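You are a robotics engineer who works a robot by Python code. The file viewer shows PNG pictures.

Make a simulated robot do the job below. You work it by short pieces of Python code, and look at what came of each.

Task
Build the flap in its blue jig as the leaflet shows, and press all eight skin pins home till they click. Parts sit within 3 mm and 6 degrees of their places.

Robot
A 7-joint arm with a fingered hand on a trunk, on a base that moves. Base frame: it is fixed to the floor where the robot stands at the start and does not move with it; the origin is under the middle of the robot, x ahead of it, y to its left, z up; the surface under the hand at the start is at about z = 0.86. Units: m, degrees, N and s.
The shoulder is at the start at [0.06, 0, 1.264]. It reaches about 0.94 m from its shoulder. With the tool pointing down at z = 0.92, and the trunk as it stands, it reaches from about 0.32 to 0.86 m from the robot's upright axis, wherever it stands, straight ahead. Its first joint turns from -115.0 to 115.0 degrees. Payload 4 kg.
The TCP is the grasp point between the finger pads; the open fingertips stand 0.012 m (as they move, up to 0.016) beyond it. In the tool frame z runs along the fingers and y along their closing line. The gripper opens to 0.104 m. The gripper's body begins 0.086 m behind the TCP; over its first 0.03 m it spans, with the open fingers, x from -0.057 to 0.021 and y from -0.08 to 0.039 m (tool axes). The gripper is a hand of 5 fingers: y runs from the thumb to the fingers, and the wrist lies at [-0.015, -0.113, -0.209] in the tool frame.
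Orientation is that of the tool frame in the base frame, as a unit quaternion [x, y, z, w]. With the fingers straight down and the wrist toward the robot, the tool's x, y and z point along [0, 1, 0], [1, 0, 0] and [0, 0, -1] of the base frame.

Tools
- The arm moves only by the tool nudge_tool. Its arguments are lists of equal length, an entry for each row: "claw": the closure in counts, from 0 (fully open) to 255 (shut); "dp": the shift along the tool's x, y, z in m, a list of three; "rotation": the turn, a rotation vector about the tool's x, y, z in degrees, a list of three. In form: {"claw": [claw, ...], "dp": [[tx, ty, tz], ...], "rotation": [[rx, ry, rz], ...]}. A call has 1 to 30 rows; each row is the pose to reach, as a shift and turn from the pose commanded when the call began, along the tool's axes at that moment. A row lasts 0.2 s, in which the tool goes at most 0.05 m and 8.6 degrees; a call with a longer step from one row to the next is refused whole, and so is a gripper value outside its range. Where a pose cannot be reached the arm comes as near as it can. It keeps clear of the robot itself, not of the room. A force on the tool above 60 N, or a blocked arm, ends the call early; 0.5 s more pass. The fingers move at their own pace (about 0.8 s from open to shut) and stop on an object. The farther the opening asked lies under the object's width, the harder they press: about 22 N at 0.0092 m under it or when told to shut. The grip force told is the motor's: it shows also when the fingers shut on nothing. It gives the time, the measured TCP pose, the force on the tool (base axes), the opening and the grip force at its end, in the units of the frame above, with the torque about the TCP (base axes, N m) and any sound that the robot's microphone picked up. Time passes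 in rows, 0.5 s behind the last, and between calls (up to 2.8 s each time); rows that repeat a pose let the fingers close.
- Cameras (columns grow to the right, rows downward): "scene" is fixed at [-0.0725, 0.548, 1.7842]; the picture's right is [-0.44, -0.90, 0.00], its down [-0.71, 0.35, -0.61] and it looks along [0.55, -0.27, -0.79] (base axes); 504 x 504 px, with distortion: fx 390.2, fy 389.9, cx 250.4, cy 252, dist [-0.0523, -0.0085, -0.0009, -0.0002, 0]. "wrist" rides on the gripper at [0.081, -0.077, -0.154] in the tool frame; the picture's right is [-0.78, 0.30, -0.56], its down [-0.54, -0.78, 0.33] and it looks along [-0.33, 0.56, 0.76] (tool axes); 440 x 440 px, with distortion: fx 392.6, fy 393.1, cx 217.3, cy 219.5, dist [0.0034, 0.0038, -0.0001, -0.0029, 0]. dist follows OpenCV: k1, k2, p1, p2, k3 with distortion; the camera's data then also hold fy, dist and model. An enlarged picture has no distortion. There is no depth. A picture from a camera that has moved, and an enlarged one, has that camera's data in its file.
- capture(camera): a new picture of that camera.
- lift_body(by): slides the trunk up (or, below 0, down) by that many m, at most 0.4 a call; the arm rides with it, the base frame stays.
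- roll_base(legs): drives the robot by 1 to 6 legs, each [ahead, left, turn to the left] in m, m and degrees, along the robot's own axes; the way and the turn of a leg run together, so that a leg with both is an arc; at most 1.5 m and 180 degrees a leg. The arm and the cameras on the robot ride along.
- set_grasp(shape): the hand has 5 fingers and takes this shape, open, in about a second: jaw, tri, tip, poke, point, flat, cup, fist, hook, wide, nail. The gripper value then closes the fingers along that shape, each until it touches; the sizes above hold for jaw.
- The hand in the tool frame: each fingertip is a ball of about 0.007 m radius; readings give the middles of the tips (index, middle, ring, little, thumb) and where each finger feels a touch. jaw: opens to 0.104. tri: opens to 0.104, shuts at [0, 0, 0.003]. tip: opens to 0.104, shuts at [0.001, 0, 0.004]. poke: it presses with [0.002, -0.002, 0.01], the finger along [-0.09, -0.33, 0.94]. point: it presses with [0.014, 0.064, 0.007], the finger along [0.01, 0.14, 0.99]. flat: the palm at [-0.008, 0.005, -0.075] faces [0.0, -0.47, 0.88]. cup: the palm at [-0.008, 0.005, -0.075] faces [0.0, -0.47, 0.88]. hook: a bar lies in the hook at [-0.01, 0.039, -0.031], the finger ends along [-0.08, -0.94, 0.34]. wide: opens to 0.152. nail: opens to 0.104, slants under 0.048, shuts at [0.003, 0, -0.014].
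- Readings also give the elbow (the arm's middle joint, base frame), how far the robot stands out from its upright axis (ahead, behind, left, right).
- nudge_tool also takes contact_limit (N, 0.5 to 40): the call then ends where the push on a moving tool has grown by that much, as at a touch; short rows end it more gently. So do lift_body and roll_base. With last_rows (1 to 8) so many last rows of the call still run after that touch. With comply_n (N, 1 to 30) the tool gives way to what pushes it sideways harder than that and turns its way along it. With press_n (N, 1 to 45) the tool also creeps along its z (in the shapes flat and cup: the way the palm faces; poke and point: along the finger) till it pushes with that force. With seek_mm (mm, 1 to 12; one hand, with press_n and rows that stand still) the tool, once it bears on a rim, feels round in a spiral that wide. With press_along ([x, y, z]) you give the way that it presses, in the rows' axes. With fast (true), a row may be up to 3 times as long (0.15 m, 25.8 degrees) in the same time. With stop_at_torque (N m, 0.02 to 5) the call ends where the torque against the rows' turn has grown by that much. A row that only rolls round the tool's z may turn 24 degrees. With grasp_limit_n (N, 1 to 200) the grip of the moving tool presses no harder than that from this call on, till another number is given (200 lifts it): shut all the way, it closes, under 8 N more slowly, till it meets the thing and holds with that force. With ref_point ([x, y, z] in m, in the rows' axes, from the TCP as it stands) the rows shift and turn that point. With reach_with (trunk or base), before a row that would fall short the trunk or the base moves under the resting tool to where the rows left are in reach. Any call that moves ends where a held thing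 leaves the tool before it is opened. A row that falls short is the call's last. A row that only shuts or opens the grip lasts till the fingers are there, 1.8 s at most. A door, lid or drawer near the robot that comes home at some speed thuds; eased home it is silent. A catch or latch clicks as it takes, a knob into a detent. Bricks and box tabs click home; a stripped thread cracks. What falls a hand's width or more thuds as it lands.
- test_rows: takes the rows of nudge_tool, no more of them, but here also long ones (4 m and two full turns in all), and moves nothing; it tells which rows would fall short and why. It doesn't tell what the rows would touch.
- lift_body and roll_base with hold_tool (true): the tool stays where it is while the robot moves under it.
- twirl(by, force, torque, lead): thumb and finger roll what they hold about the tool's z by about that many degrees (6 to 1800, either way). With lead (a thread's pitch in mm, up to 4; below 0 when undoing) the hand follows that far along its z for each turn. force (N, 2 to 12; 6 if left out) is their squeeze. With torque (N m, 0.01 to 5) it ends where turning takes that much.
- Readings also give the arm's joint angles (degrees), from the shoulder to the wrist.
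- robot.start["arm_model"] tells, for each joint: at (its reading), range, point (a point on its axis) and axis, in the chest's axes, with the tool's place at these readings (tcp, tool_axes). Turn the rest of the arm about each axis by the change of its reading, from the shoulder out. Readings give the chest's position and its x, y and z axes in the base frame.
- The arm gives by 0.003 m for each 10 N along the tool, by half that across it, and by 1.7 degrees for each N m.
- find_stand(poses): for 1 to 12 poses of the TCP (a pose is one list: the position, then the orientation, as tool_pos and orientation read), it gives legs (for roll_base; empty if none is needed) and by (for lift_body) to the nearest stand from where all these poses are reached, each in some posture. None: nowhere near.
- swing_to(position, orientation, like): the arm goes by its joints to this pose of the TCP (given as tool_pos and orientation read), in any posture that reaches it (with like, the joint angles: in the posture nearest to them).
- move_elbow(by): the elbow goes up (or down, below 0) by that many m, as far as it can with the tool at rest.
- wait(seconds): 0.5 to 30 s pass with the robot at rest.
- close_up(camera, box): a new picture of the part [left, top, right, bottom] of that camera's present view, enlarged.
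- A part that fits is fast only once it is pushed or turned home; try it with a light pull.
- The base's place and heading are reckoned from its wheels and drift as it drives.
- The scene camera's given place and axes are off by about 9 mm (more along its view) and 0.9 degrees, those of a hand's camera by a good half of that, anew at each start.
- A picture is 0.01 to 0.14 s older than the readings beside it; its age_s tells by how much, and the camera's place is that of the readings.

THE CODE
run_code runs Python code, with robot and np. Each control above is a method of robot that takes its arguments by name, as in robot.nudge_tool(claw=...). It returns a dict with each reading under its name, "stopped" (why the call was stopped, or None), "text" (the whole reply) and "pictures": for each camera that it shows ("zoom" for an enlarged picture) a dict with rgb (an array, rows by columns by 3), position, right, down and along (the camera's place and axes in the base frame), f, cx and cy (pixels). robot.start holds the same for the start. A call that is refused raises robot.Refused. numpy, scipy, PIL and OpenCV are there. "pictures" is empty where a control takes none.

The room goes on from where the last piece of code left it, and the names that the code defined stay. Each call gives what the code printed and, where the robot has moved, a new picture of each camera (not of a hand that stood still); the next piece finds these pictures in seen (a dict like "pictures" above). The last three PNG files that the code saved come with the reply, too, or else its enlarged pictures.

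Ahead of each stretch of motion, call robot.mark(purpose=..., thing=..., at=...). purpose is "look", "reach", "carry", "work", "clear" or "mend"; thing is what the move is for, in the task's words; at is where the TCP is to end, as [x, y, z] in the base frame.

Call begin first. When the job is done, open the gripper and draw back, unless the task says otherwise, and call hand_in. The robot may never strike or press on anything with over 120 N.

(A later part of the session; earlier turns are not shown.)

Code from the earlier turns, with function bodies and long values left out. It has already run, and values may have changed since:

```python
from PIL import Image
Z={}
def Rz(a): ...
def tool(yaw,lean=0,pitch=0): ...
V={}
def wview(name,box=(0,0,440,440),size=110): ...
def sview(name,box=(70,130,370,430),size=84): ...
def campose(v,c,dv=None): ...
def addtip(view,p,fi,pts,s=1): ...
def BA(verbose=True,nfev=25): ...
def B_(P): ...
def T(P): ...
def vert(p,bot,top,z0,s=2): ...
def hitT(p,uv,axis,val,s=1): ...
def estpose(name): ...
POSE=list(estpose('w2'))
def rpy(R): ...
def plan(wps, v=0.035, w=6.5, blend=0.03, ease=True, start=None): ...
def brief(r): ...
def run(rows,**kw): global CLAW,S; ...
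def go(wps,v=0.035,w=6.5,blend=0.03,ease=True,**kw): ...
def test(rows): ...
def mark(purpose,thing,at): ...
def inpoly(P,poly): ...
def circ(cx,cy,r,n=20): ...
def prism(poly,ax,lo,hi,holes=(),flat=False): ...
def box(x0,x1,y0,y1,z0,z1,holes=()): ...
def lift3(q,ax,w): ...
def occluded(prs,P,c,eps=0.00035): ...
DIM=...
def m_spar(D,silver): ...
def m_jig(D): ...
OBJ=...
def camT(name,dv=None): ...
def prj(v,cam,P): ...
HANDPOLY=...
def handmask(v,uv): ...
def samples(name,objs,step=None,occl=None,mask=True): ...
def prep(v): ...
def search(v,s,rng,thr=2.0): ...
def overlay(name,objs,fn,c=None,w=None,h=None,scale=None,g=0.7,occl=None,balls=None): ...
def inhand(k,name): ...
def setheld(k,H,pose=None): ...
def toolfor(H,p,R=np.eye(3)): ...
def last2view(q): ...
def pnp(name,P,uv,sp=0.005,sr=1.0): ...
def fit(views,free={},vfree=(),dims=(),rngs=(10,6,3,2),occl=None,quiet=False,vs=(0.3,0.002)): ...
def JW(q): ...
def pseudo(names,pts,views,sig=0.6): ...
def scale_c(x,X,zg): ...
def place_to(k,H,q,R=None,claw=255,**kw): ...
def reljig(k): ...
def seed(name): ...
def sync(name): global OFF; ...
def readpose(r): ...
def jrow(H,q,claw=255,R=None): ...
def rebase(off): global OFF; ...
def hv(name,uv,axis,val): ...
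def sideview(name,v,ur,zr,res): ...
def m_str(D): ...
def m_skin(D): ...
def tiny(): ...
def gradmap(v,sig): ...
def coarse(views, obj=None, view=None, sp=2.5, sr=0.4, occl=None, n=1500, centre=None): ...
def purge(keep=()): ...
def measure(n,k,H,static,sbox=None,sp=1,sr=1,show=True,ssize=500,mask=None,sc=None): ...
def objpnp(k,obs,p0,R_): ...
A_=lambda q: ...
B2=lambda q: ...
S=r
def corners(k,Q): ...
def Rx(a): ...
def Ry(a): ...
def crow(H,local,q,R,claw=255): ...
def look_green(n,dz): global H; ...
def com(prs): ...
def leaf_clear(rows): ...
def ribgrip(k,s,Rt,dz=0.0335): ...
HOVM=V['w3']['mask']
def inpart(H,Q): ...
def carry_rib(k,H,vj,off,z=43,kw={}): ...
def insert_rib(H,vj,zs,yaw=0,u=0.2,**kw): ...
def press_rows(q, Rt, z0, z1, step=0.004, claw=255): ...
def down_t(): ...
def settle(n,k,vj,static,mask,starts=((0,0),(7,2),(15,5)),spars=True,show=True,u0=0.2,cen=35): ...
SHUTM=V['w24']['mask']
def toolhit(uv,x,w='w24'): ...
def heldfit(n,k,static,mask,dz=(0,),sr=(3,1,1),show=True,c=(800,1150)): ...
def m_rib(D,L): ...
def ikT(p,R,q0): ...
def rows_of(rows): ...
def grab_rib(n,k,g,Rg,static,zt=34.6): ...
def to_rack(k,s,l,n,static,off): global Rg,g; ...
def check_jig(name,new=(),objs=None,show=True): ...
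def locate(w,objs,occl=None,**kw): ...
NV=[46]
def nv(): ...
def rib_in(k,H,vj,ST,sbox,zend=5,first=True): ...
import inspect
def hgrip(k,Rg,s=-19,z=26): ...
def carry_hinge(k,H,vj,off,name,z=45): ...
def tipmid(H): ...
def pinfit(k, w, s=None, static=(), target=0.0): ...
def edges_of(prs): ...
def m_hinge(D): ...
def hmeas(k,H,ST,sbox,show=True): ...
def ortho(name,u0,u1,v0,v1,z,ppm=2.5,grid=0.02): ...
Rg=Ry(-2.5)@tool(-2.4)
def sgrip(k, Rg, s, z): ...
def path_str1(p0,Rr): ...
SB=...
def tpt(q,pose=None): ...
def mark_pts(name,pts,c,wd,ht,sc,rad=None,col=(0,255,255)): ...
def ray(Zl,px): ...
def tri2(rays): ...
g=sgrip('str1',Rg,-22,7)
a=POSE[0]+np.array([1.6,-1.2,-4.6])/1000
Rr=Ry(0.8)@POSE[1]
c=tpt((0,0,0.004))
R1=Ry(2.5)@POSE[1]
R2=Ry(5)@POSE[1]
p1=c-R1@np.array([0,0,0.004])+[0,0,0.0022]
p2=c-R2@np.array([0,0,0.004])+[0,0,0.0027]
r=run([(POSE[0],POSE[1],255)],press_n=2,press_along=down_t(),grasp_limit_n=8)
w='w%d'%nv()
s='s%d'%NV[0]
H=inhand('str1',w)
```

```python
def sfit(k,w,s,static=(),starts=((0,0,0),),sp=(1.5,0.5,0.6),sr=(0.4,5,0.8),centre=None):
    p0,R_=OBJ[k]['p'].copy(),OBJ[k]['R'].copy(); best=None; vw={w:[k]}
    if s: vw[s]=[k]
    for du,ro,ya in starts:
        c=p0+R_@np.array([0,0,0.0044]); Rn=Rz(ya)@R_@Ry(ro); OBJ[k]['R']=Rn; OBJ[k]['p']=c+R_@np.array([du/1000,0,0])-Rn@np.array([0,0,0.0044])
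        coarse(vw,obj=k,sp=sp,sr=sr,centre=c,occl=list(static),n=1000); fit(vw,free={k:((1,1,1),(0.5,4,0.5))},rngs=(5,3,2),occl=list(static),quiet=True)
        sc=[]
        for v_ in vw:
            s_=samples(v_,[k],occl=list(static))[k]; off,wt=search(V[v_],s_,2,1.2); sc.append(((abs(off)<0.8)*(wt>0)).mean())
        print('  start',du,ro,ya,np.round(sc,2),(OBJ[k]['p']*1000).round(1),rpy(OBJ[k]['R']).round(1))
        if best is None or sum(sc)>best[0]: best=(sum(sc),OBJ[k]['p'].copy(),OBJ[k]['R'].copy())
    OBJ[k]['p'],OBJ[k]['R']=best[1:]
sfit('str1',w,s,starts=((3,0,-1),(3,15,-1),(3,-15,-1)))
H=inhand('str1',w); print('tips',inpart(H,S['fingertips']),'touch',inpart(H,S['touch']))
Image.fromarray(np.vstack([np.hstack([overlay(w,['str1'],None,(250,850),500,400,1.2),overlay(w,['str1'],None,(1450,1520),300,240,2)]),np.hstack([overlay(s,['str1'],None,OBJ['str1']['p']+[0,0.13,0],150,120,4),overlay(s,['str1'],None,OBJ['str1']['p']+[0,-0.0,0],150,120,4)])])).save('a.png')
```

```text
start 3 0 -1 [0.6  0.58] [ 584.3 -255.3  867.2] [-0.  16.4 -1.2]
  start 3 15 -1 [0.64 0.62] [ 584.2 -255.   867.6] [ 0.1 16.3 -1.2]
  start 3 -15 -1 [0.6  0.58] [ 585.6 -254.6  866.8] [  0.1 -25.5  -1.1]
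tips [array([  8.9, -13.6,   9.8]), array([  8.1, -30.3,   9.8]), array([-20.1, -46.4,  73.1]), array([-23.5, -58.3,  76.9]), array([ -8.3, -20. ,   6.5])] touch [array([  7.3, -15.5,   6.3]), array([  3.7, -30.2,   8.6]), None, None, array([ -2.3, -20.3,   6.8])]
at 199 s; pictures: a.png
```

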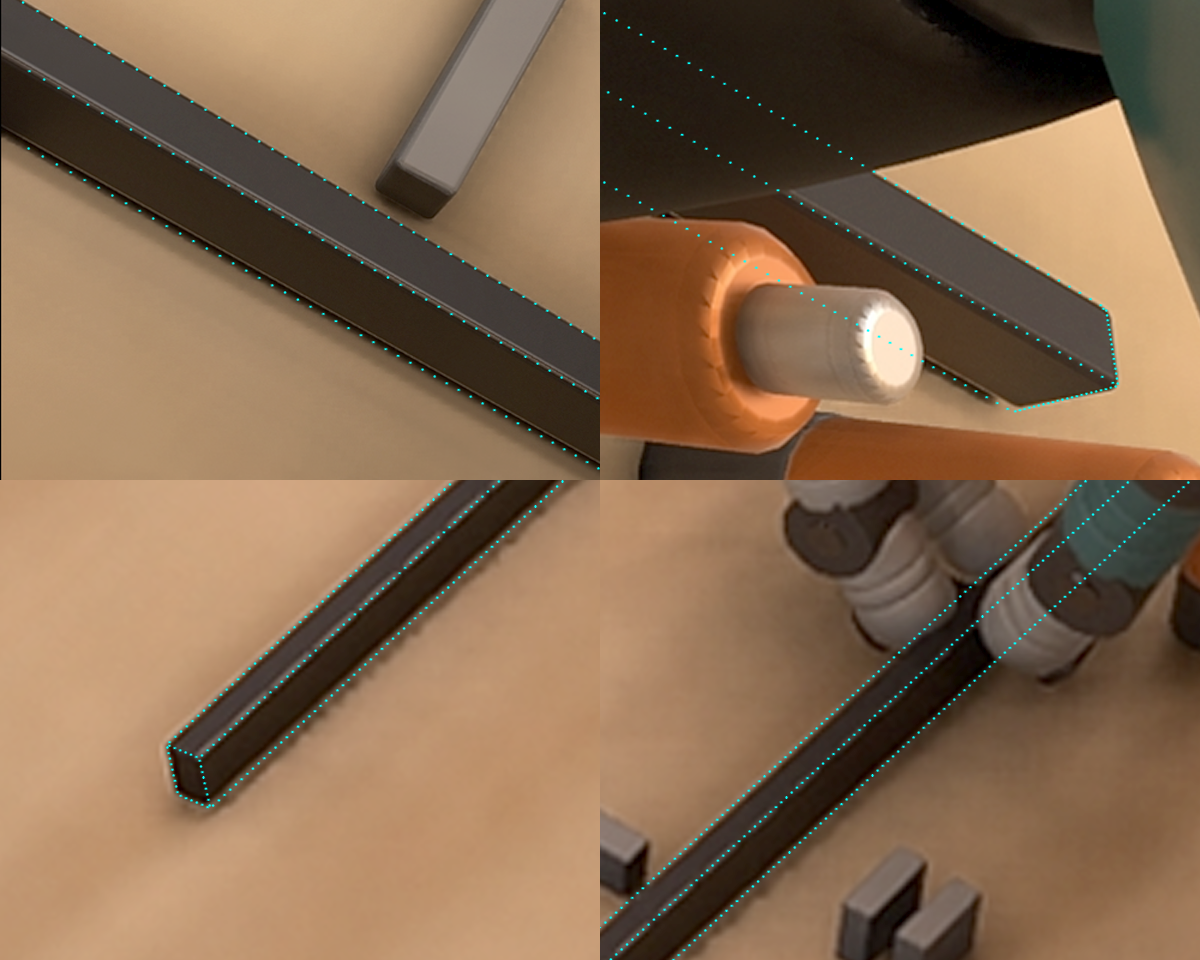

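```python
mark('carry','first stringer',JW((123,-21,18)))
H0=H; p0,Rr=POSE[0].copy(),POSE[1].copy()
r=run([(p0+[0,0,0.003],Rr,255),(p0+[0,0,0.008],Rr,255)])
def smeas(k,H,static,sbox,mask=SHUTM,starts=((0,0,0),),occl=None,**kw):
    global w,s
    n=nv(); w='w%d'%n; s='s%d'%n; wview(w); V[w]['mask']=mask; seed(w); setheld(k,H); locate(w,static,occl=[k],sp=1.5); setheld(k,H,estpose(w))
    sview(s,sbox); V[s]['mask']=[]
    sfit(k,w,s,static if occl is None else occl,starts=starts,**kw); sync(w); H=inhand(k,w); purge([w,s])
    print('tips',[inpart(H,S['fingertips'])[i] for i in (0,1,4)],'touch',inpart(H,S.get('touch',[]))); return H
H=smeas('str1',H,['skin','str2'],(265,165,360,260),sp=(0.7,0.4,1),sr=(1,4,0.5))
Image.fromarray(np.vstack([np.hstack([overlay(w,['str1'],None,(250,850),500,400,1.2),overlay(w,['str1'],None,(1450,1520),300,240,2)]),np.hstack([overlay(s,['str1'],None,OBJ['str1']['p']+[0,0.13,0],150,120,4),overlay(s,['str1'],None,OBJ['str1']['p']+[0,-0.0,0],150,120,4)])])).save('a.png')
```

```text
t 200.2 | stopped: None | read-est mm [-0.4 -0.5 -1.6] deg [ 0.04  0.12 -0.1 ] | at [ 0.5859 -0.2763  0.886 ] | F [ 0.3 -0.1  0.1] M [-0.01 -0.02  0.  ] | open 0.0083 grip 7.9
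    fingertips: [[0.0079, 0.0092, 0.003], [-0.0088, 0.0088, 0.0028], [-0.0253, -0.0037, -0.0653], [-0.0373, -0.0058, -0.0698], [0.001, -0.0082, 0.0022]] | touch: [[0.0081, 0.0039, 0.0037], [-0.0094, 0.0034, 0.0031], -, -, [-0.0003, -0.0017, 0.0033]] | joint angles: [62.8, 52.5, 30.7, 106.2, -37.0, 0.5, -9.4] | joints allow a turn about the tool's z of: [230.0, -180.0]
w77/skin 261/342 0.15  w77/str2 178/186 0.52
w77 corr [ 2.8 -1.9 -2.9] [0.   0.02 0.11] sd [0.21 0.1  0.25]
 score 0.86 tool vs plan mm [-0.34 -0.14 -1.19] deg [-0.03  0.11 -0.01]
  start 0 0 0 [0.69 0.48] [ 585.2 -255.5  872. ] [-0.3 13.7 -2. ]
tips [array([  7.7, -13.3,  11.3]), array([  7.1, -30. ,  11.2]), array([ -9.6, -20. ,   8.8])] touch [array([  2.6, -13. ,   9.6]), array([  1.8, -30.5,  10. ]), None, None, array([ -3.1, -21.3,   8.9])]
at 200 s; pictures: scene, wrist, a.png
```

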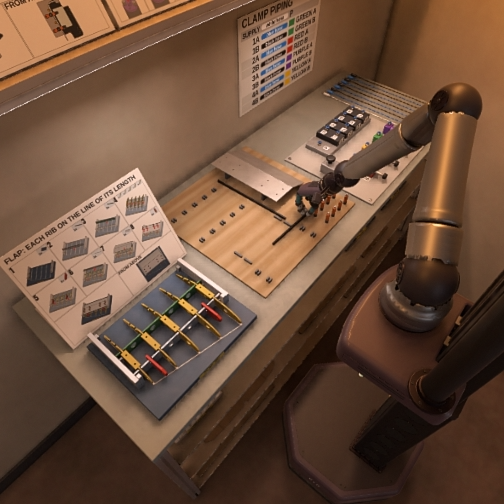

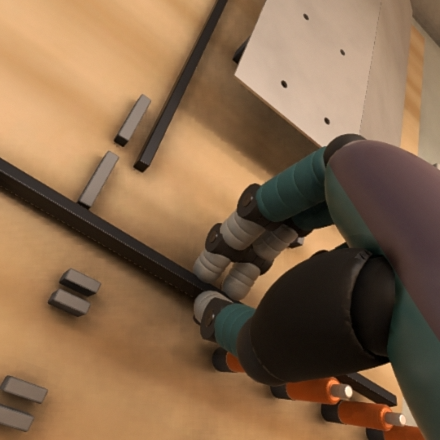

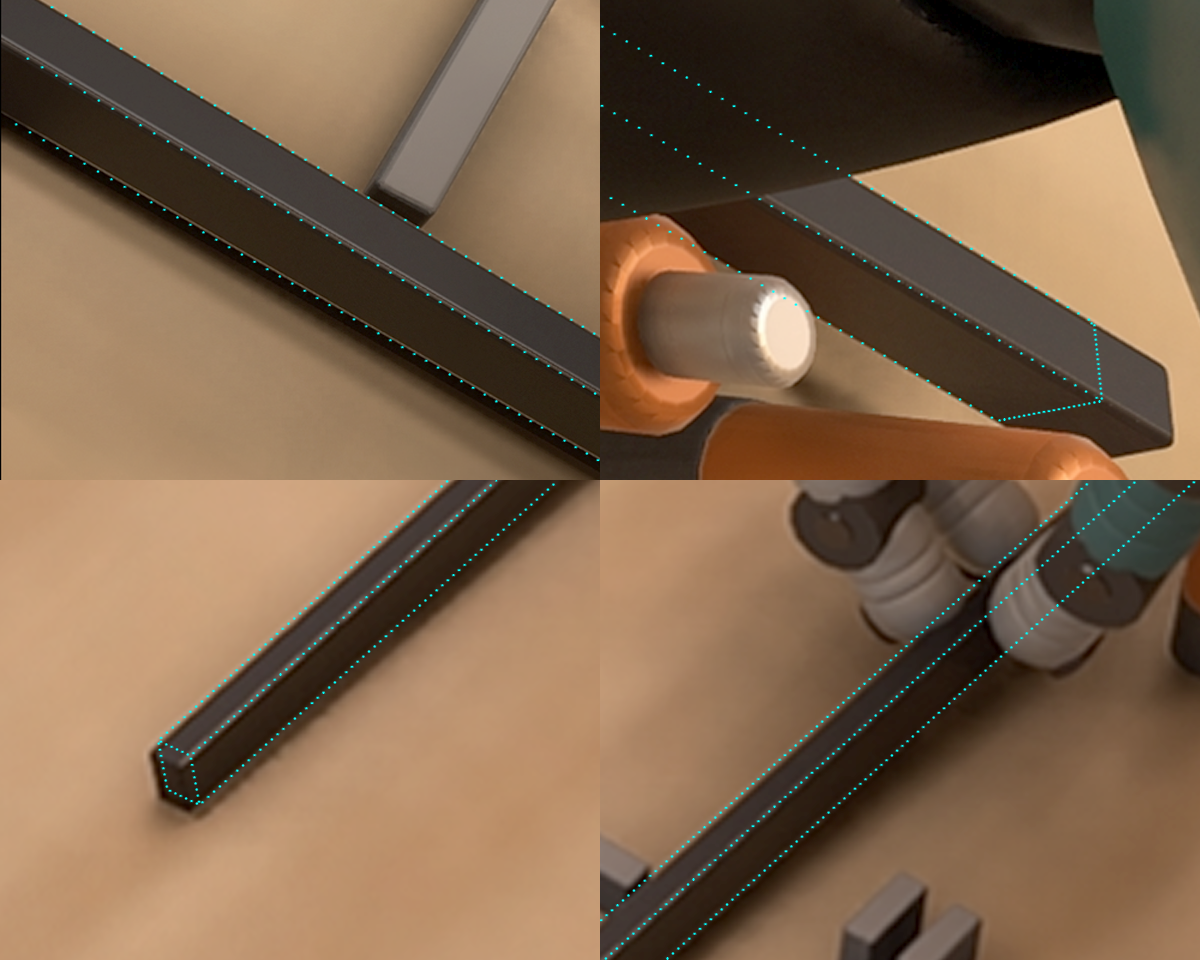

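```python
c=OBJ['str1']['p']+OBJ['str1']['R']@np.array([0,-0.021,0.008]); Rn=Rx(-2)
OBJ['str1']['p']=c+Rn@(OBJ['str1']['p']-c)+[0,0,0.001]; OBJ['str1']['R']=Rn@OBJ['str1']['R']
sfit('str1',w,s,starts=((0,0,0),(0,4,0.7)),sp=(0.7,0.6,1),sr=(0.7,4,0.5))
H=inhand('str1',w); print('tips',inpart(H,S['fingertips']),'touch',inpart(H,S['touch']))
o=OBJ['str1']; print([(o['p']+o['R']@np.array([0,y,0])-[0,0,0.8666])*1000 for y in (-0.1495,0.1495)])
def sshow(k,cw=((250,850),(1450,1520)),ys=(0.13,0)):
    Image.fromarray(np.vstack([np.hstack([overlay(w,[k],None,cw[0],500,400,1.2),overlay(w,[k],None,cw[1],300,240,2)]),np.hstack([overlay(s,[k],None,OBJ[k]['p']+OBJ[k]['R']@np.array([0,y,0]),150,120,4) for y in ys])])).save('a.png')
sshow('str1')
```

```text
start 0 0 0 [0.7  0.64] [ 585.3 -256.9  871.8] [-2.3 13.7 -3.1]
  start 0 4 0.7 [0.83 0.7 ] [ 585.7 -256.2  870.8] [-1.5 13.8 -2.7]
tips [array([  7.1, -12.7,  12.1]), array([  6.7, -29.4,  11.8]), array([-18. , -47.7,  75.9]), array([-20.9, -59.8,  79.7]), array([-10.1, -19.6,   9.5])] touch [array([  2. , -12.5,  10.4]), array([  1.5, -30. ,  10.5]), None, None, array([ -3.5, -20.9,   9.6])]
[array([ 579.2602, -405.4741,    8.8289]), array([ 592.0888, -106.8927,   -0.4209])]
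at 200 s; pictures: a.png
```

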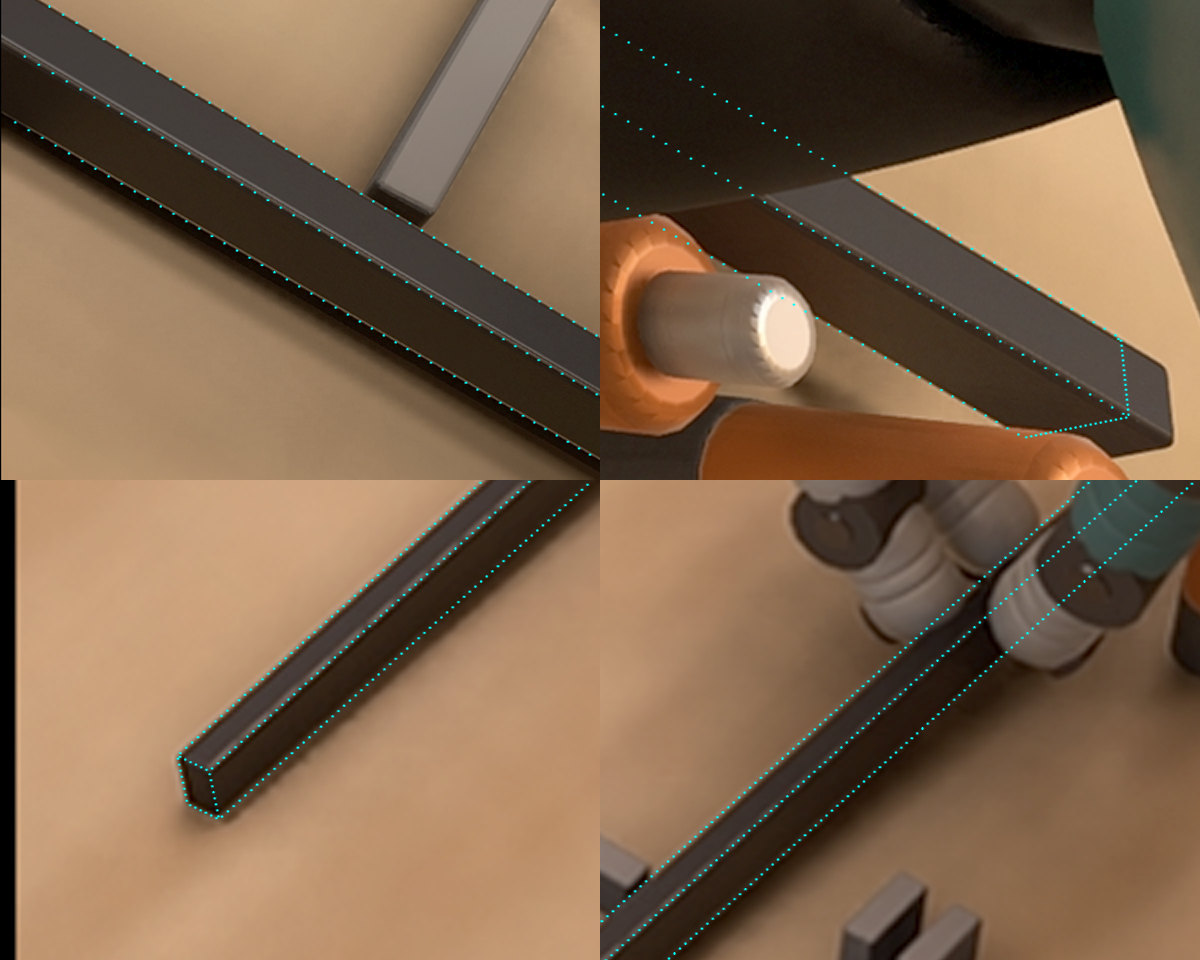

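```python
mark('mend','first stringer',POSE[0]-[0,0,0.006])
c=tpt((0,0,0.008)); R1=Ry(-3)@POSE[1]; p1=c-R1@np.array([0,0,0.008])
r=run([(p1+[0,0,-0.003],R1,255),(p1+[0,0,-0.0055],R1,255),(p1+[0,0,-0.0055],R1,208)])
p0=POSE[0].copy(); Rn=tool(0)
r=go([(p0+[0,0,0.02],R1,208),(np.array([0.586,-0.262,0.925]),Rn,205)],v=0.02)
r=robot.set_grasp(shape='nail'); S=r; CLAW=0; brief(r); print(r['text'])
n=nv(); w='w%d'%n; s='s%d'%n; wview(w); V[w]['mask']=HANDPOLY if False else HOVM; seed(w)
sview(s,(265,165,360,260)); V[s]['mask']=[]
Image.fromarray(overlay(s,[],None,(0.59,-0.24,0.91),500,500,2)).save('a.png')
```

```text
t 202.1 | stopped: None | read-est mm [ 0.4 -0.6  0.8] deg [ 0.09  0.08 -0.02] | at [ 0.5851 -0.2764  0.8793] | F [-0.7 -0.1  0.8] M [-0.01  0.02 -0.02] | open 0.0176 grip 0.0
    fingertips: [[0.0088, 0.0168, 0.0042], [-0.0091, 0.016, 0.0043], [-0.0241, -0.005, -0.0582], [-0.0371, -0.0074, -0.0637], [-0.0002, -0.0171, 0.0034]] | joint angles: [64.0, 53.6, 30.5, 107.5, -37.8, -4.0, -10.1] | joints allow a turn about the tool's z of: [230.0, -180.0]
t 203.6 | stopped: None | read-est mm [0.  0.5 1.6] deg [ 0.16 -0.04 -0.03] | at [ 0.586 -0.262  0.925] | F [-0.2  0.9 -0.7] M [-0.03 -0.01  0.01] | open 0.0184 grip 0.0
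    fingertips: [[0.0088, 0.0168, 0.0042], [-0.009, 0.0173, 0.0047], [-0.0248, -0.0073, -0.056], [-0.0371, -0.0077, -0.0623], [-0.0005, -0.0178, 0.0037]] | joint angles: [69.7, 49.1, 39.3, 109.9, -38.5, 2.5, -10.8] | joints allow a turn about the tool's z of: [230.0, -180.0]
t 204.5 | stopped: None | read-est mm [0.4 0.3 1.6] deg [ 0.16 -0.04 -0.03] | at [ 0.586 -0.262  0.925] | F [0.2 0.7 0.5] M [ 0.04 -0.03 -0.01] | open 0.0989 grip 0.1
    fingertips: [[0.0013, 0.0543, 0.0032], [-0.0084, -0.0045, -0.0455], [-0.0248, -0.0073, -0.056], [-0.0371, -0.0077, -0.0623], [0.0002, -0.0593, 0.0019]] | joint angles: [69.7, 49.2, 39.4, 109.8, -38.5, 2.5, -10.8]
clock: 204.5
tool_pos: [0.6386, 0.0162, 0.9295]
orientation: [0.534, 0.845, 0.001, -0.001]
force: [-0.1, 0.7, 0.5]
torque: [0.05, -0.01, -0.01]
opening: 0.0989
grip_force: 0.1
shape: nail
fingertips: [[0.0013, 0.0543, 0.0032], [-0.0084, -0.0045, -0.0455], [-0.0248, -0.0073, -0.056], [-0.0371, -0.0077, -0.0623], [0.0002, -0.0593, 0.0019]]
joint angles: [69.7, 49.2, 39.4, 109.8, -38.5, 2.5, -10.8]
elbow: [0.3437, -0.1414, 1.409]
trunk travel left (down, up): [-0.76, 0.23]
robot x, y, heading: [0.1032, 0.0178, 25.2]
stands out: [0.553, 0.276, 0.276, 0.325]
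chest position: [0.1012, 0.0205, 1.1803]
chest axes: [[0.9073, 0.4205, -0.001], [-0.4205, 0.9073, 0.0006], [0.0012, -0.0001, 1.0]]
at 204 s; pictures: scene, wrist, a.png
```

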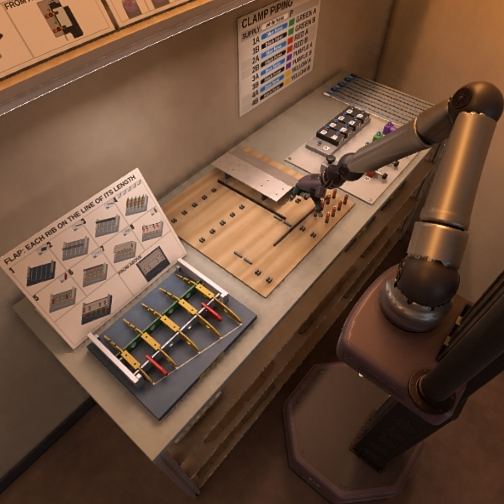

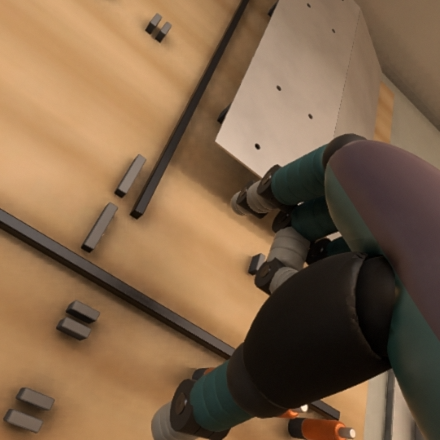

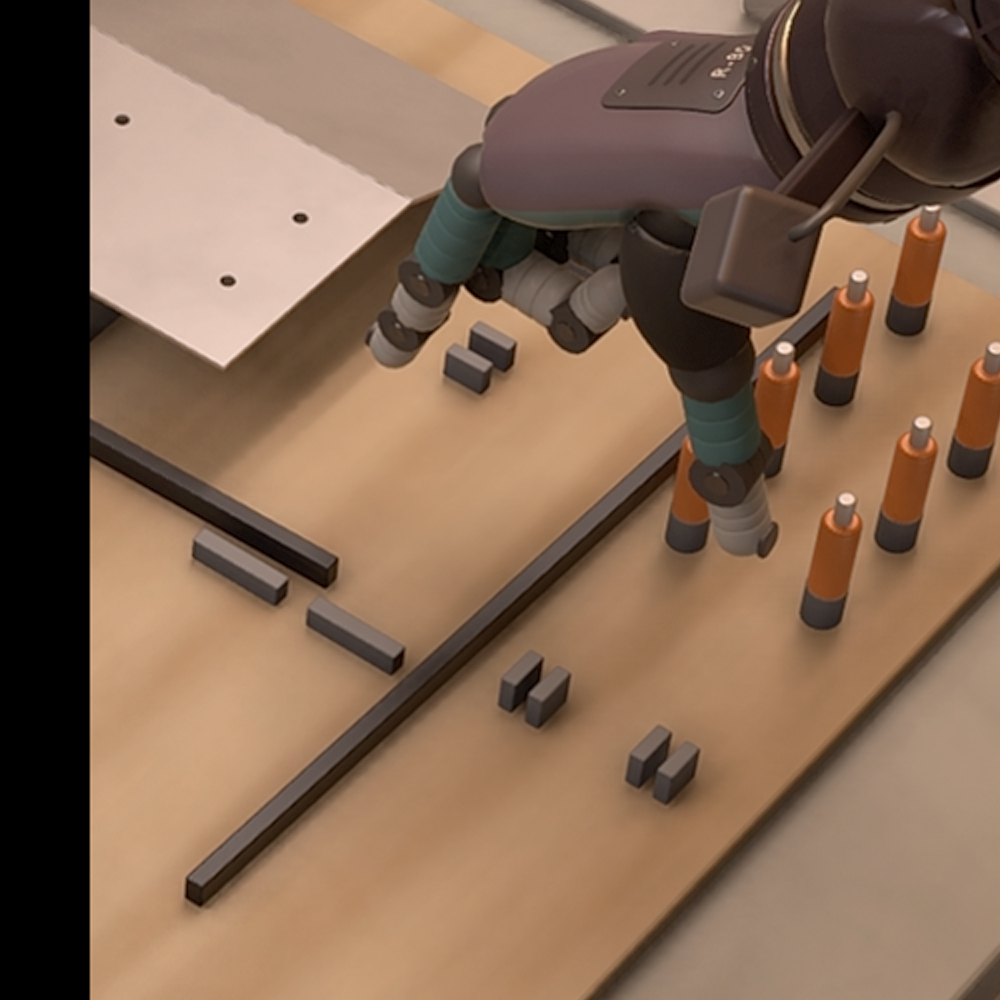

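```python
OPENM=[np.array([(880,760),(1000,680),(1320,520),(1759,600),(1759,1759),(580,1759),(600,1600),(900,1380),(980,1100),(1080,900),(920,880)])]
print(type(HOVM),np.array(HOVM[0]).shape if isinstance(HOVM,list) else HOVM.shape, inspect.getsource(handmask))
print(HOVM)
```

```text
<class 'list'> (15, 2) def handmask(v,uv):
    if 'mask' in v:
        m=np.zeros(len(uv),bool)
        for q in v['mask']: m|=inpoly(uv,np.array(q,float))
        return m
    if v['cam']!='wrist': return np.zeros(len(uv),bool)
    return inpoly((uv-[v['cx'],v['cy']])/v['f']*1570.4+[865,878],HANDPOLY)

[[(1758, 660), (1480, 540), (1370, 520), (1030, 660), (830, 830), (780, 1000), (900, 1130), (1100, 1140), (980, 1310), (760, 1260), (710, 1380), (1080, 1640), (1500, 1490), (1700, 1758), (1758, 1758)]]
at 204 s; pictures: none, as the robot has not moved
```

```python
OPENM=[[(880,760),(1000,660),(1320,510),(1759,600),(1759,1759),(580,1759),(600,1600),(900,1380),(980,1100),(1080,900),(920,880)]]
V[w]['mask']=OPENM; locate(w,['skin','str2'],sp=1.5); sync(w)
OBJ['str1']['p']=np.array([0.5855,-0.2552,0.8667]); OBJ['str1']['R']=Rz(-2.4)
sfit('str1',w,s,starts=((0,0,0),(1,0,0.7),(-1,0,-0.5)),sp=(1,0.8,0.2),sr=(0.1,1,0.6))
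o=OBJ['str1']; yaw=rpy(o['R'])[2]; print(yaw)
sshow('str1',cw=((250,1000),(1300,1630)))
Rn=tool(yaw)
gN=o['p']+o['R']@np.array([0,-0.013,0])-Rn@np.array([0.003,0,0]); gN[2]=0.8666
mark('reach','first stringer',gN+[0,0,0.002])
r=go([(np.array([gN[0],gN[1]+0.002,0.915]),Rn,130,0.006),(gN+[0,0,0.022],Rn,214,0.012)],blend=0.0)
n=nv(); w='w%d'%n; s='s%d'%n; wview(w); V[w]['mask']=SHUTM; locate(w,['skin','str2','str1'],sp=1.5); sync(w)
sview(s,(275,165,360,250),size=84); V[s]['mask']=[]
tips=[tpt(q) for q in S['fingertips']]
a=mark_pts(s,tips,tpt((0,0,-0.04)),330,330,3,0.007); Zs=dict(Z['last'])
b=mark_pts(w,tips,(1100,1080),1000,1000,0.99,0.007); Zw=dict(Z['last'])
Image.fromarray(a).save('b.png'); Image.fromarray(b).save('c.png')
```

```text
w78/skin 229/354 0.24  w78/str2 281/281 0.29
w78 corr [ 2.1 -2.1 -3. ] [ 0.11 -0.04  0.05] sd [0.23 0.16 0.37]
 score 0.92 tool vs plan mm [0.13 0.58 1.05] deg [ 0.28 -0.06  0.02]
  start 0 0 0 [0.65 0.6 ] [ 582.8 -254.8  867.4] [-0.   7.  -1.4]
  start 1 0 0.7 [0.65 0.59] [ 582.8 -254.9  867.3] [-0.   7.1 -1.4]
  start -1 0 -0.5 [0.65 0.6 ] [ 582.8 -254.8  867.4] [-0.   7.  -1.4]
-1.4153360772515298
t 206.4 | stopped: None | read-est mm [-2.6 -3.3  0.2] deg [-0.16  0.04  0.05] | at [ 0.5824 -0.2708  0.8886] | F [-0.2 -1.  -0.8] M [0.01 0.02 0.02] | open 0.0197 grip 1.4
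    fingertips: [[0.0035, 0.0151, -0.0136], [-0.0079, -0.0033, -0.0476], [-0.0248, -0.0073, -0.056], [-0.036, -0.0083, -0.0622], [0.0021, -0.0176, -0.0148]] | joint angles: [65.9, 52.7, 32.6, 108.6, -38.5, -2.9, -11.0] | joints allow a turn about the tool's z of: [230.0, -180.0]
w79/skin 215/343 0.43  w79/str2 188/197 0.46  w79/str1 258/355 0.93
w79 corr [ 2.2 -1.5 -1.8] [0.05 0.14 0.02] sd [0.12 0.07 0.21]
 score 0.8 tool vs plan mm [-0.94 -1.45  0.78] deg [-0.14  0.16 -0.04]
at 206 s; pictures: scene, wrist, a.png, b.png, c.png
```

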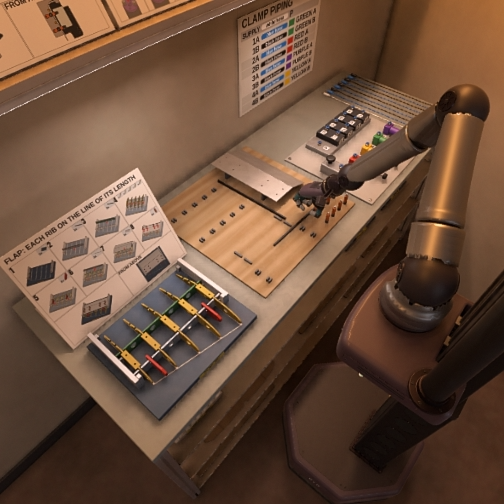

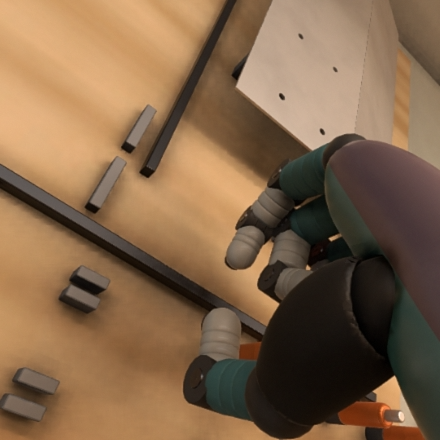

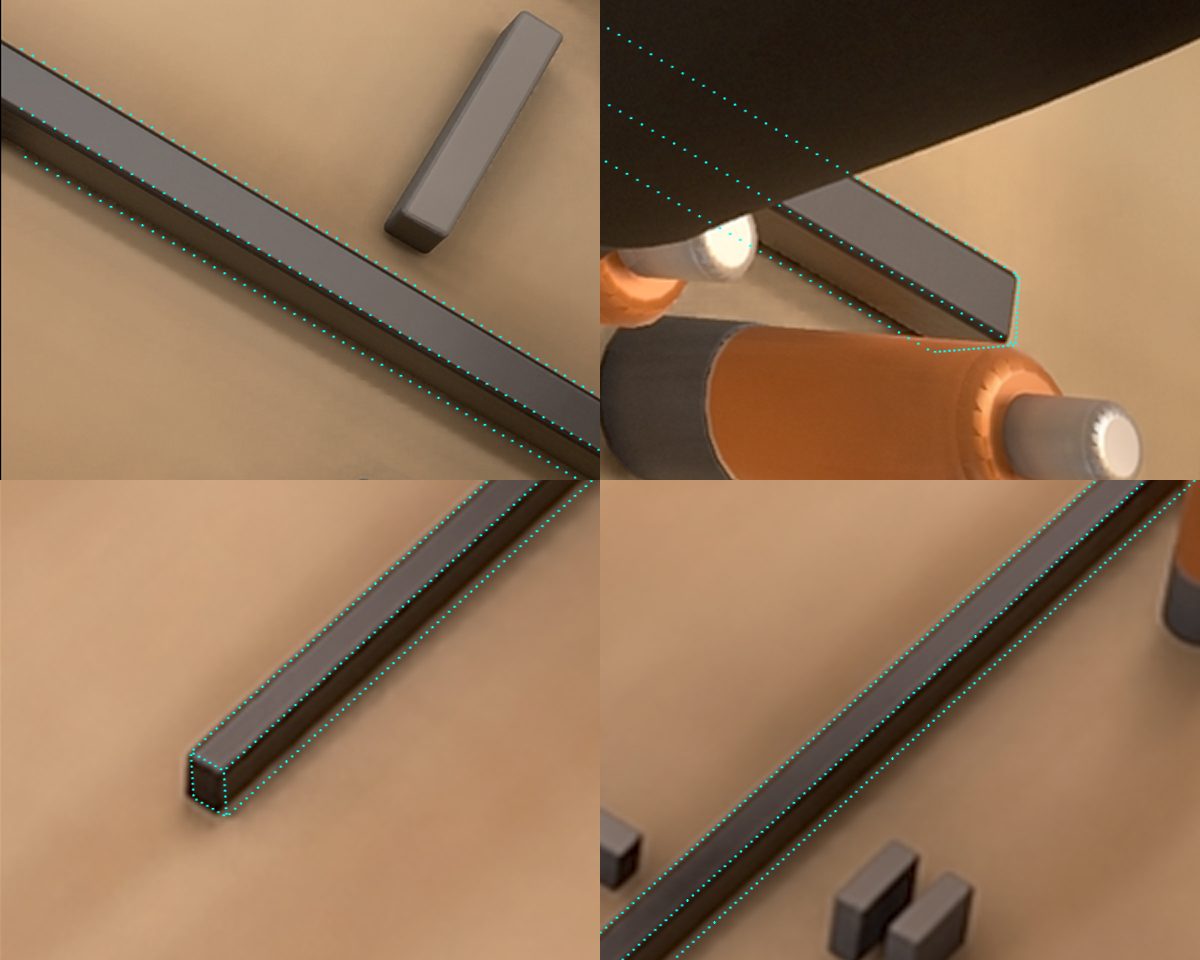

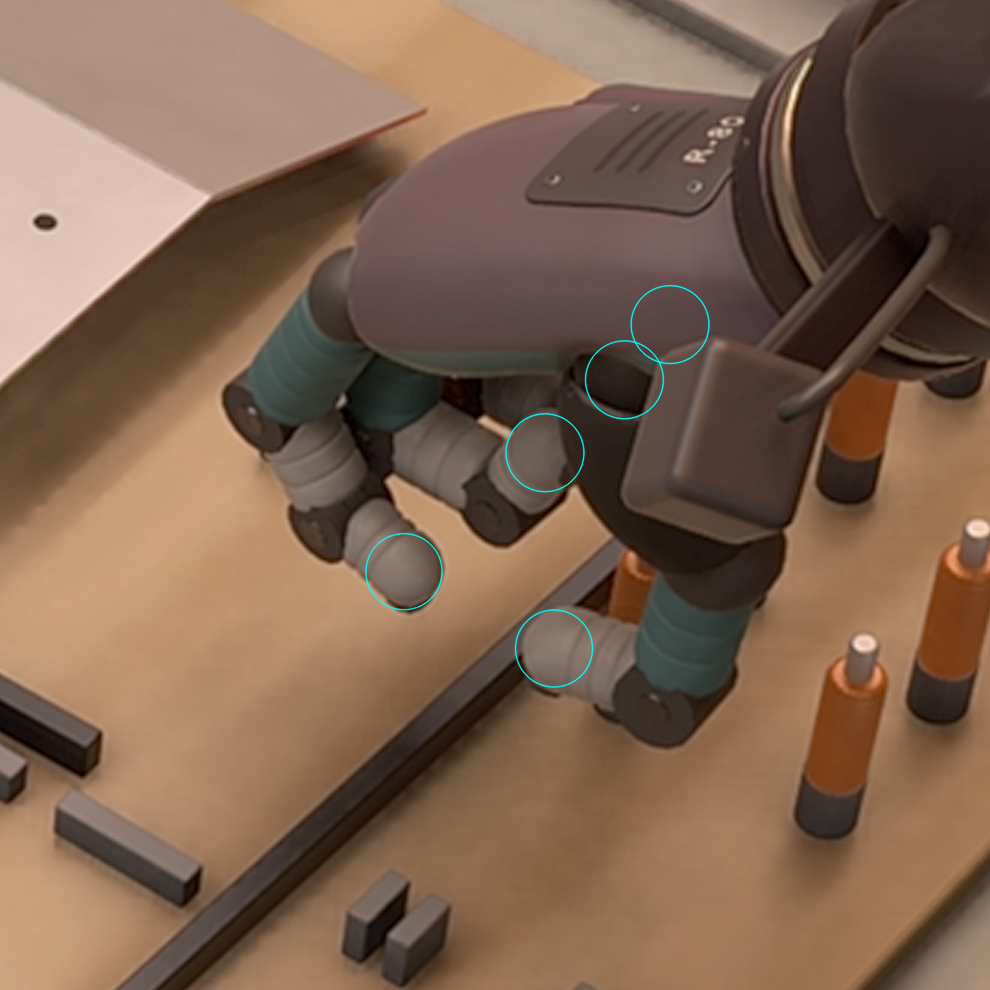

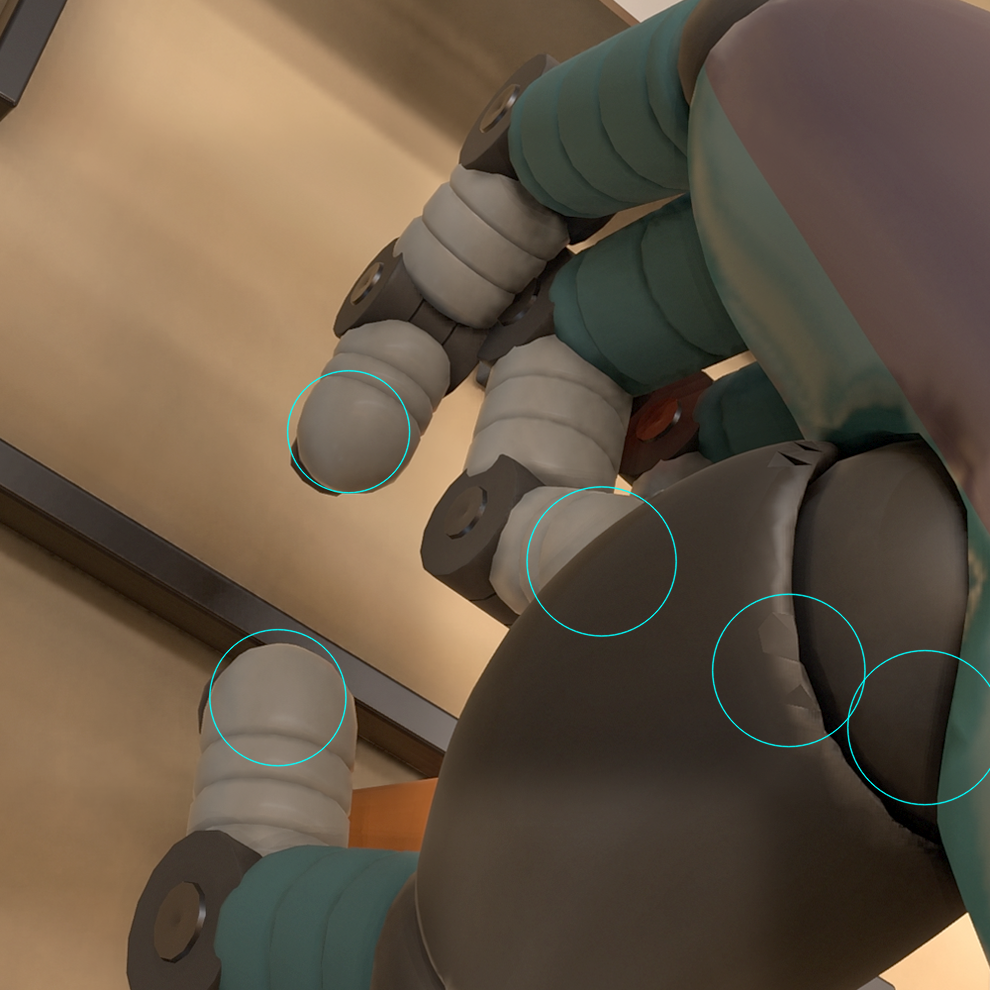

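```python
for nm,ps,pw in (('idx tip',(404,571),(352,436)),('th tip',(553,648),(279,712)),('idx DIP',(312,521),(368,282)),('idx PIP',(248,410),(500,110)),('th IP',(655,712),(180,921)),('mid DIP',(480,513),(467,513))):
    X,e=tri2([ray(Zs,ps),ray(Zw,pw)]); print(nm,(POSE[1].T@(X-POSE[0])*1000).round(1),np.round(e,1))
NAILM=[[(1758,660),(1480,540),(1370,520),(1100,620),(1040,740),(920,880),(880,1040),(960,1100),(1020,1180),(1080,1240),(1000,1330),(900,1200),(800,1250),(780,1400),(710,1500),(740,1630),(1100,1758),(1758,1758)]]
V['w79']['mask']=NAILM
o=OBJ['str1']; o['R']=Rz(-1.4); o['p']=np.array([0.5835,-0.2548,0.8667]); DIM['strH']=8.0; DIM['strW']=3.0
fit({'w78':['str1','str2','skin'],'s78':['str1','str2'],'w79':['str1','str2','skin'],'s79':['str1','str2']},free={'str1':((1,1,0.1),(0.05,0.05,0.5)),'str2':((1,1,0.1),(0.05,0.05,0.3))},dims=['strH','strW','strL'],vfree=['w78','w79'],rngs=(6,4,3,2),vs=(0.6,0.005))
sync('w79'); w='w78'; s='s78'; sshow('str1',cw=((250,1000),(1300,1630)))
```

```text
idx tip [  1.9  16.  -11.9] [0. 0.]
th tip [  0.  -17.1 -12.3] [0.7 0.7]
idx DIP [  8.7  32.5 -17.5] [1. 1.]
idx PIP [  9.6  49.1 -36. ] [0.7 0.7]
th IP [  7.1 -42.8 -19.6] [0. 0.]
mid DIP [ -7.1   7.2 -25.7] [0.2 0.2]
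w78/str1 279/293 0.38  w78/str2 270/280 0.30  w78/skin 291/357 0.39  s78/str1 310/342 0.21  s78/str2 94/97 0.20  w79/str1 295/299 0.15  w79/str2 187/197 0.35  w79/skin 271/334 0.27  s79/str1 255/316 0.18  s79/str2 45/48 0.31
str1 p [ 584.04 -254.5   866.7 ] rot [-0.    0.01 -1.43] sd [0.09 0.59 0.1 ] [0.05 0.05 0.04]
str2 p [ 778.39 -216.42  866.67] rot [-0.04  0.06 91.36] sd [0.58 0.09 0.1 ] [0.05 0.05 0.04]
w78 corr [ 2.7 -1.2 -2.4] [ 0.04  0.08 -0.1 ] sd [0.14 0.14 0.29]
w79 corr [ 2.8 -0.8 -1.4] [ 0.02  0.19 -0.09] sd [0.16 0.11 0.22]
{'strH': (9.25, 0.1), 'strW': (2.78, 0.02), 'strL': (149.15, 0.57)}
at 206 s; pictures: a.png
```

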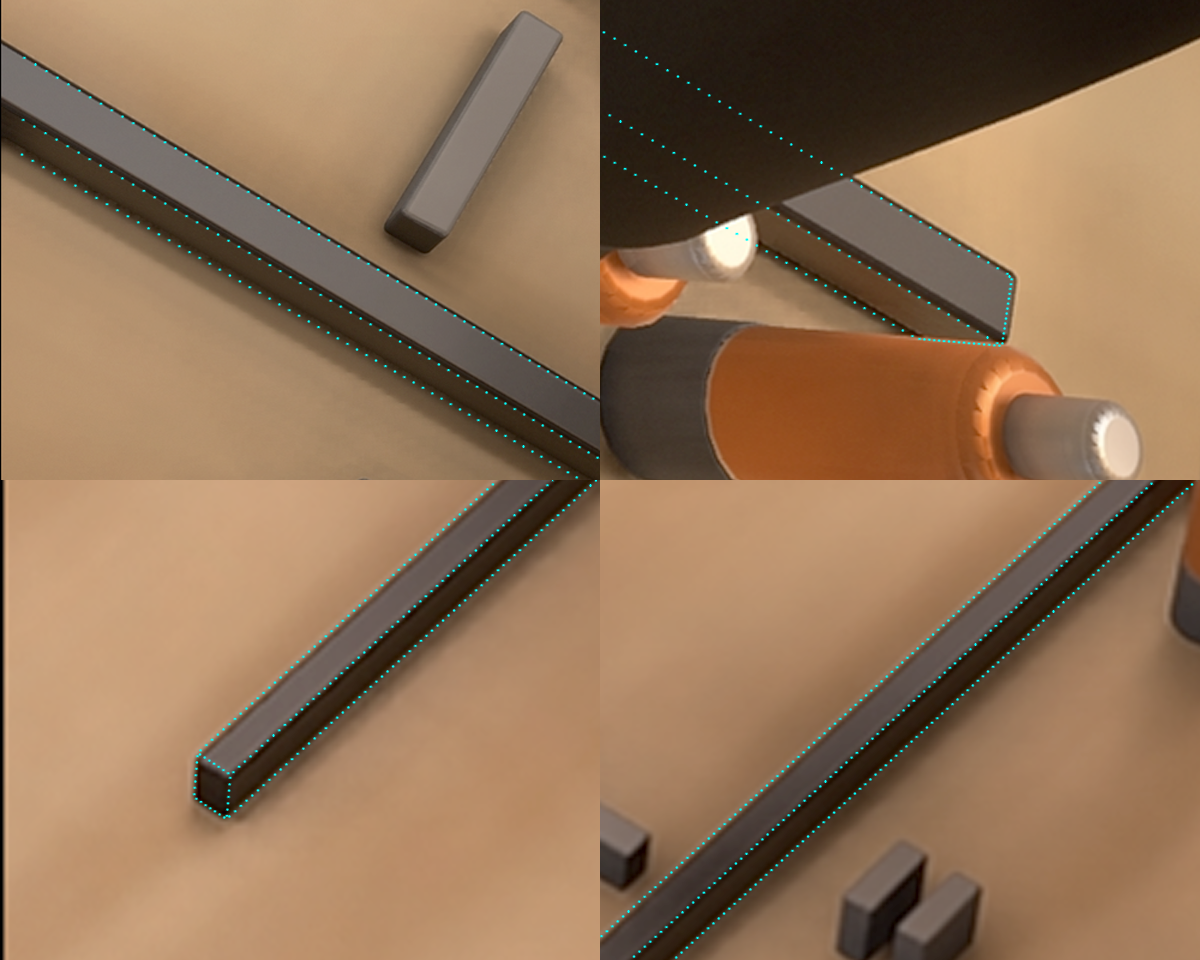

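```python
DIM['strW']=2.9; DIM['strH']=9.3; DIM['strL']=149.4
o=OBJ['str1']; Rn=tool(rpy(o['R'])[2])
gN=o['p']+o['R']@np.array([0,-0.0125,0])-Rn@np.array([0.0015,-0.0006,0]); gN[2]=0.8666-0.005
r=go([(gN+[0,0,0.017],Rn,218),(gN+[0,0,0.004],Rn,222)],v=0.008,blend=0.008)
n=nv(); w='w%d'%n; wview(w); V[w]['mask']=NAILM; locate(w,['skin','str2','str1'],sp=1.5); sync(w); H=inhand('str1',w)
print('tips',inpart(H,S['fingertips'])); overlay(w,['skin','str2','str1'],'a.png',scale=0.5)
```

```text
t 207.8 | stopped: None | read-est mm [ 1.3 -0.1  0. ] deg [-0.16  0.04  0.06] | at [ 0.5843 -0.2685  0.8656] | F [-0.3  0.8 -1. ] M [-0.02 -0.01  0.01] | open 0.0137 grip 0.1
    fingertips: [[0.0032, 0.0145, -0.0133], [-0.0088, -0.0043, -0.0491], [-0.0245, -0.0067, -0.0551], [-0.036, -0.0083, -0.0622], [0.0028, -0.0152, -0.0151]] | joint angles: [62.4, 55.5, 28.7, 107.6, -37.8, -6.4, -11.4] | joints allow a turn about the tool's z of: [230.0, -180.0]
w80/skin 264/323 0.25  w80/str2 125/171 0.47  w80/str1 229/310 0.73
w80 corr [ 0.7 -0.9 -2.1] [ 0.08  0.15 -0.1 ] sd [0.13 0.06 0.17]
 score 0.87 tool vs plan mm [-0.5   0.27 -0.75] deg [-0.1   0.19 -0.05]
tips [array([ 14.6, -10.5,  11.4]), array([ -4.1, -22.4,  47.3]), array([ -6.4, -38.1,  53.3]), array([ -8. , -49.6,  60.4]), array([-15.1, -10.9,  13.3])]
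at 208 s; pictures: scene, wrist, a.png
```

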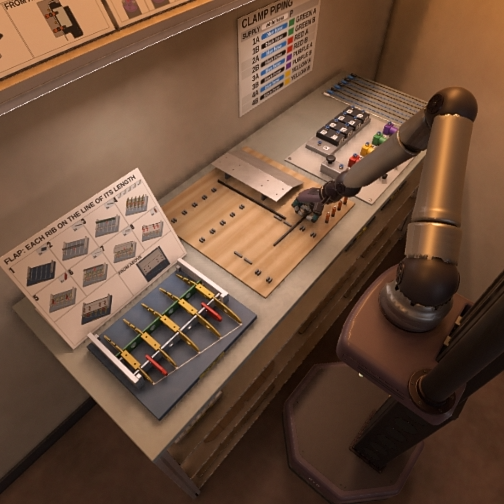

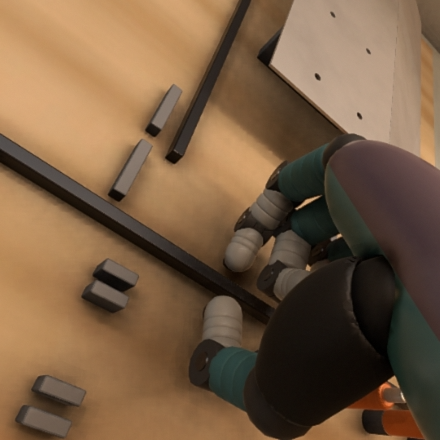

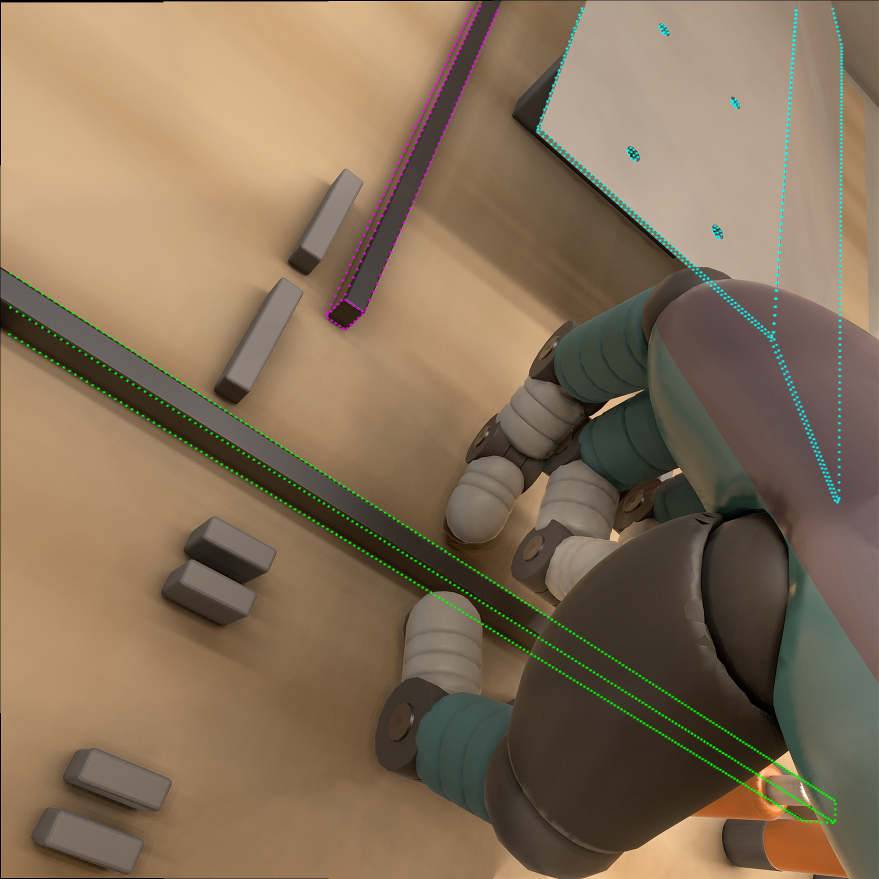

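```python
a=POSE[0]+np.array([0.2,-1.2,-1.5])/1000; Rr=POSE[1].copy()
r=run([(a,Rr,222)]*5,press_n=3)
r=run([(POSE[0],POSE[1],255)],press_n=3,grasp_limit_n=5)
p_=OBJ['str1']['p'].copy()
n=nv(); w='w%d'%n; s='s%d'%n; wview(w); V[w]['mask']=NAILM; locate(w,['skin','str2'],sp=1); sync(w)
sview(s,(265,165,360,260)); V[s]['mask']=[]
sfit('str1',w,s,starts=((0,0,0),(0,10,0),(0,-10,0)),sp=(1,0.5,0.5),sr=(0.3,4,0.6))
H=inhand('str1',w); print('tips',inpart(H,S['fingertips']),'touch',inpart(H,S['touch']))
Image.fromarray(np.hstack([overlay(w,['str1'],None,(800,1050),600,600,1.0),overlay(s,['str1'],None,OBJ['str1']['p'],150,150,4)])).save('a.png')
```

```text
t 209.0 | stopped: None | read-est mm [0. 0. 0.] deg [0. 0. 0.] | at [ 0.5827 -0.2708  0.8599] | F [ 0.2 -0.2  3.6] M [ 0.03 -0.01  0.01] | open 0.0142 grip 0.1
    mean force: [0.08, -0.08, 0.52] | fingertips: [[0.0032, 0.0145, -0.0133], [-0.0088, -0.0043, -0.0491], [-0.0245, -0.0067, -0.0551], [-0.036, -0.0083, -0.0622], [0.0028, -0.0152, -0.0151]] | touch: [[0.0059, 0.0164, -0.0072], -, -, -, [0.0007, -0.0129, -0.0065]] | joint angles: [62.2, 56.3, 28.2, 107.2, -37.9, -7.0, -11.6] | joints allow a turn about the tool's z of: [230.0, -180.0]
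t 209.9 | stopped: None | read-est mm [0. 0. 0.] deg [0. 0. 0.] | at [ 0.5847 -0.2701  0.8608] | F [ 1.4 -0.7  2.6] M [ 0.02 -0.03  0.02] | open 0.0049 grip 5.6
    fingertips: [[0.0036, 0.0081, -0.0133], [-0.0088, -0.0043, -0.0491], [-0.0245, -0.0067, -0.0551], [-0.036, -0.0083, -0.0622], [0.0029, -0.0128, -0.0146]] | touch: [[0.0057, 0.0098, -0.0078], -, -, -, -] | joint angles: [62.1, 56.3, 28.3, 107.0, -37.8, -7.0, -11.5] | joints allow a turn about the tool's z of: [230.0, -180.0]
w81/skin 249/326 0.13  w81/str2 118/163 0.52
w81 corr [ 1.7 -0.7 -2.1] [ 0.12 -0.04 -0.05] sd [0.23 0.1  0.18]
 score 0.9 tool vs plan mm [ 0.74  0.27 -0.15] deg [ 0.11 -0.1  -0.13]
  start 0 0 0 [0.65 0.63] [ 584.2 -255.   866.1] [-0.2  3.3 -1.6]
  start 0 10 0 [0.66 0.65] [ 584.2 -254.8  866.1] [ 0.   3.3 -1.4]
  start 0 -10 0 [0.67 0.62] [ 584.2 -255.2  866.1] [-0.4  3.3 -1.6]
tips [array([  9.2, -11.3,   8.4]), array([ -5.3, -23.6,  43.5]), array([ -8.1, -39.3,  49.3]), array([-10.2, -50.8,  56.4]), array([-11.7, -12. ,   8.5])] touch [array([11.3, -9.3,  3. ]), None, None, None, None]
at 210 s; pictures: scene, wrist, a.png
```

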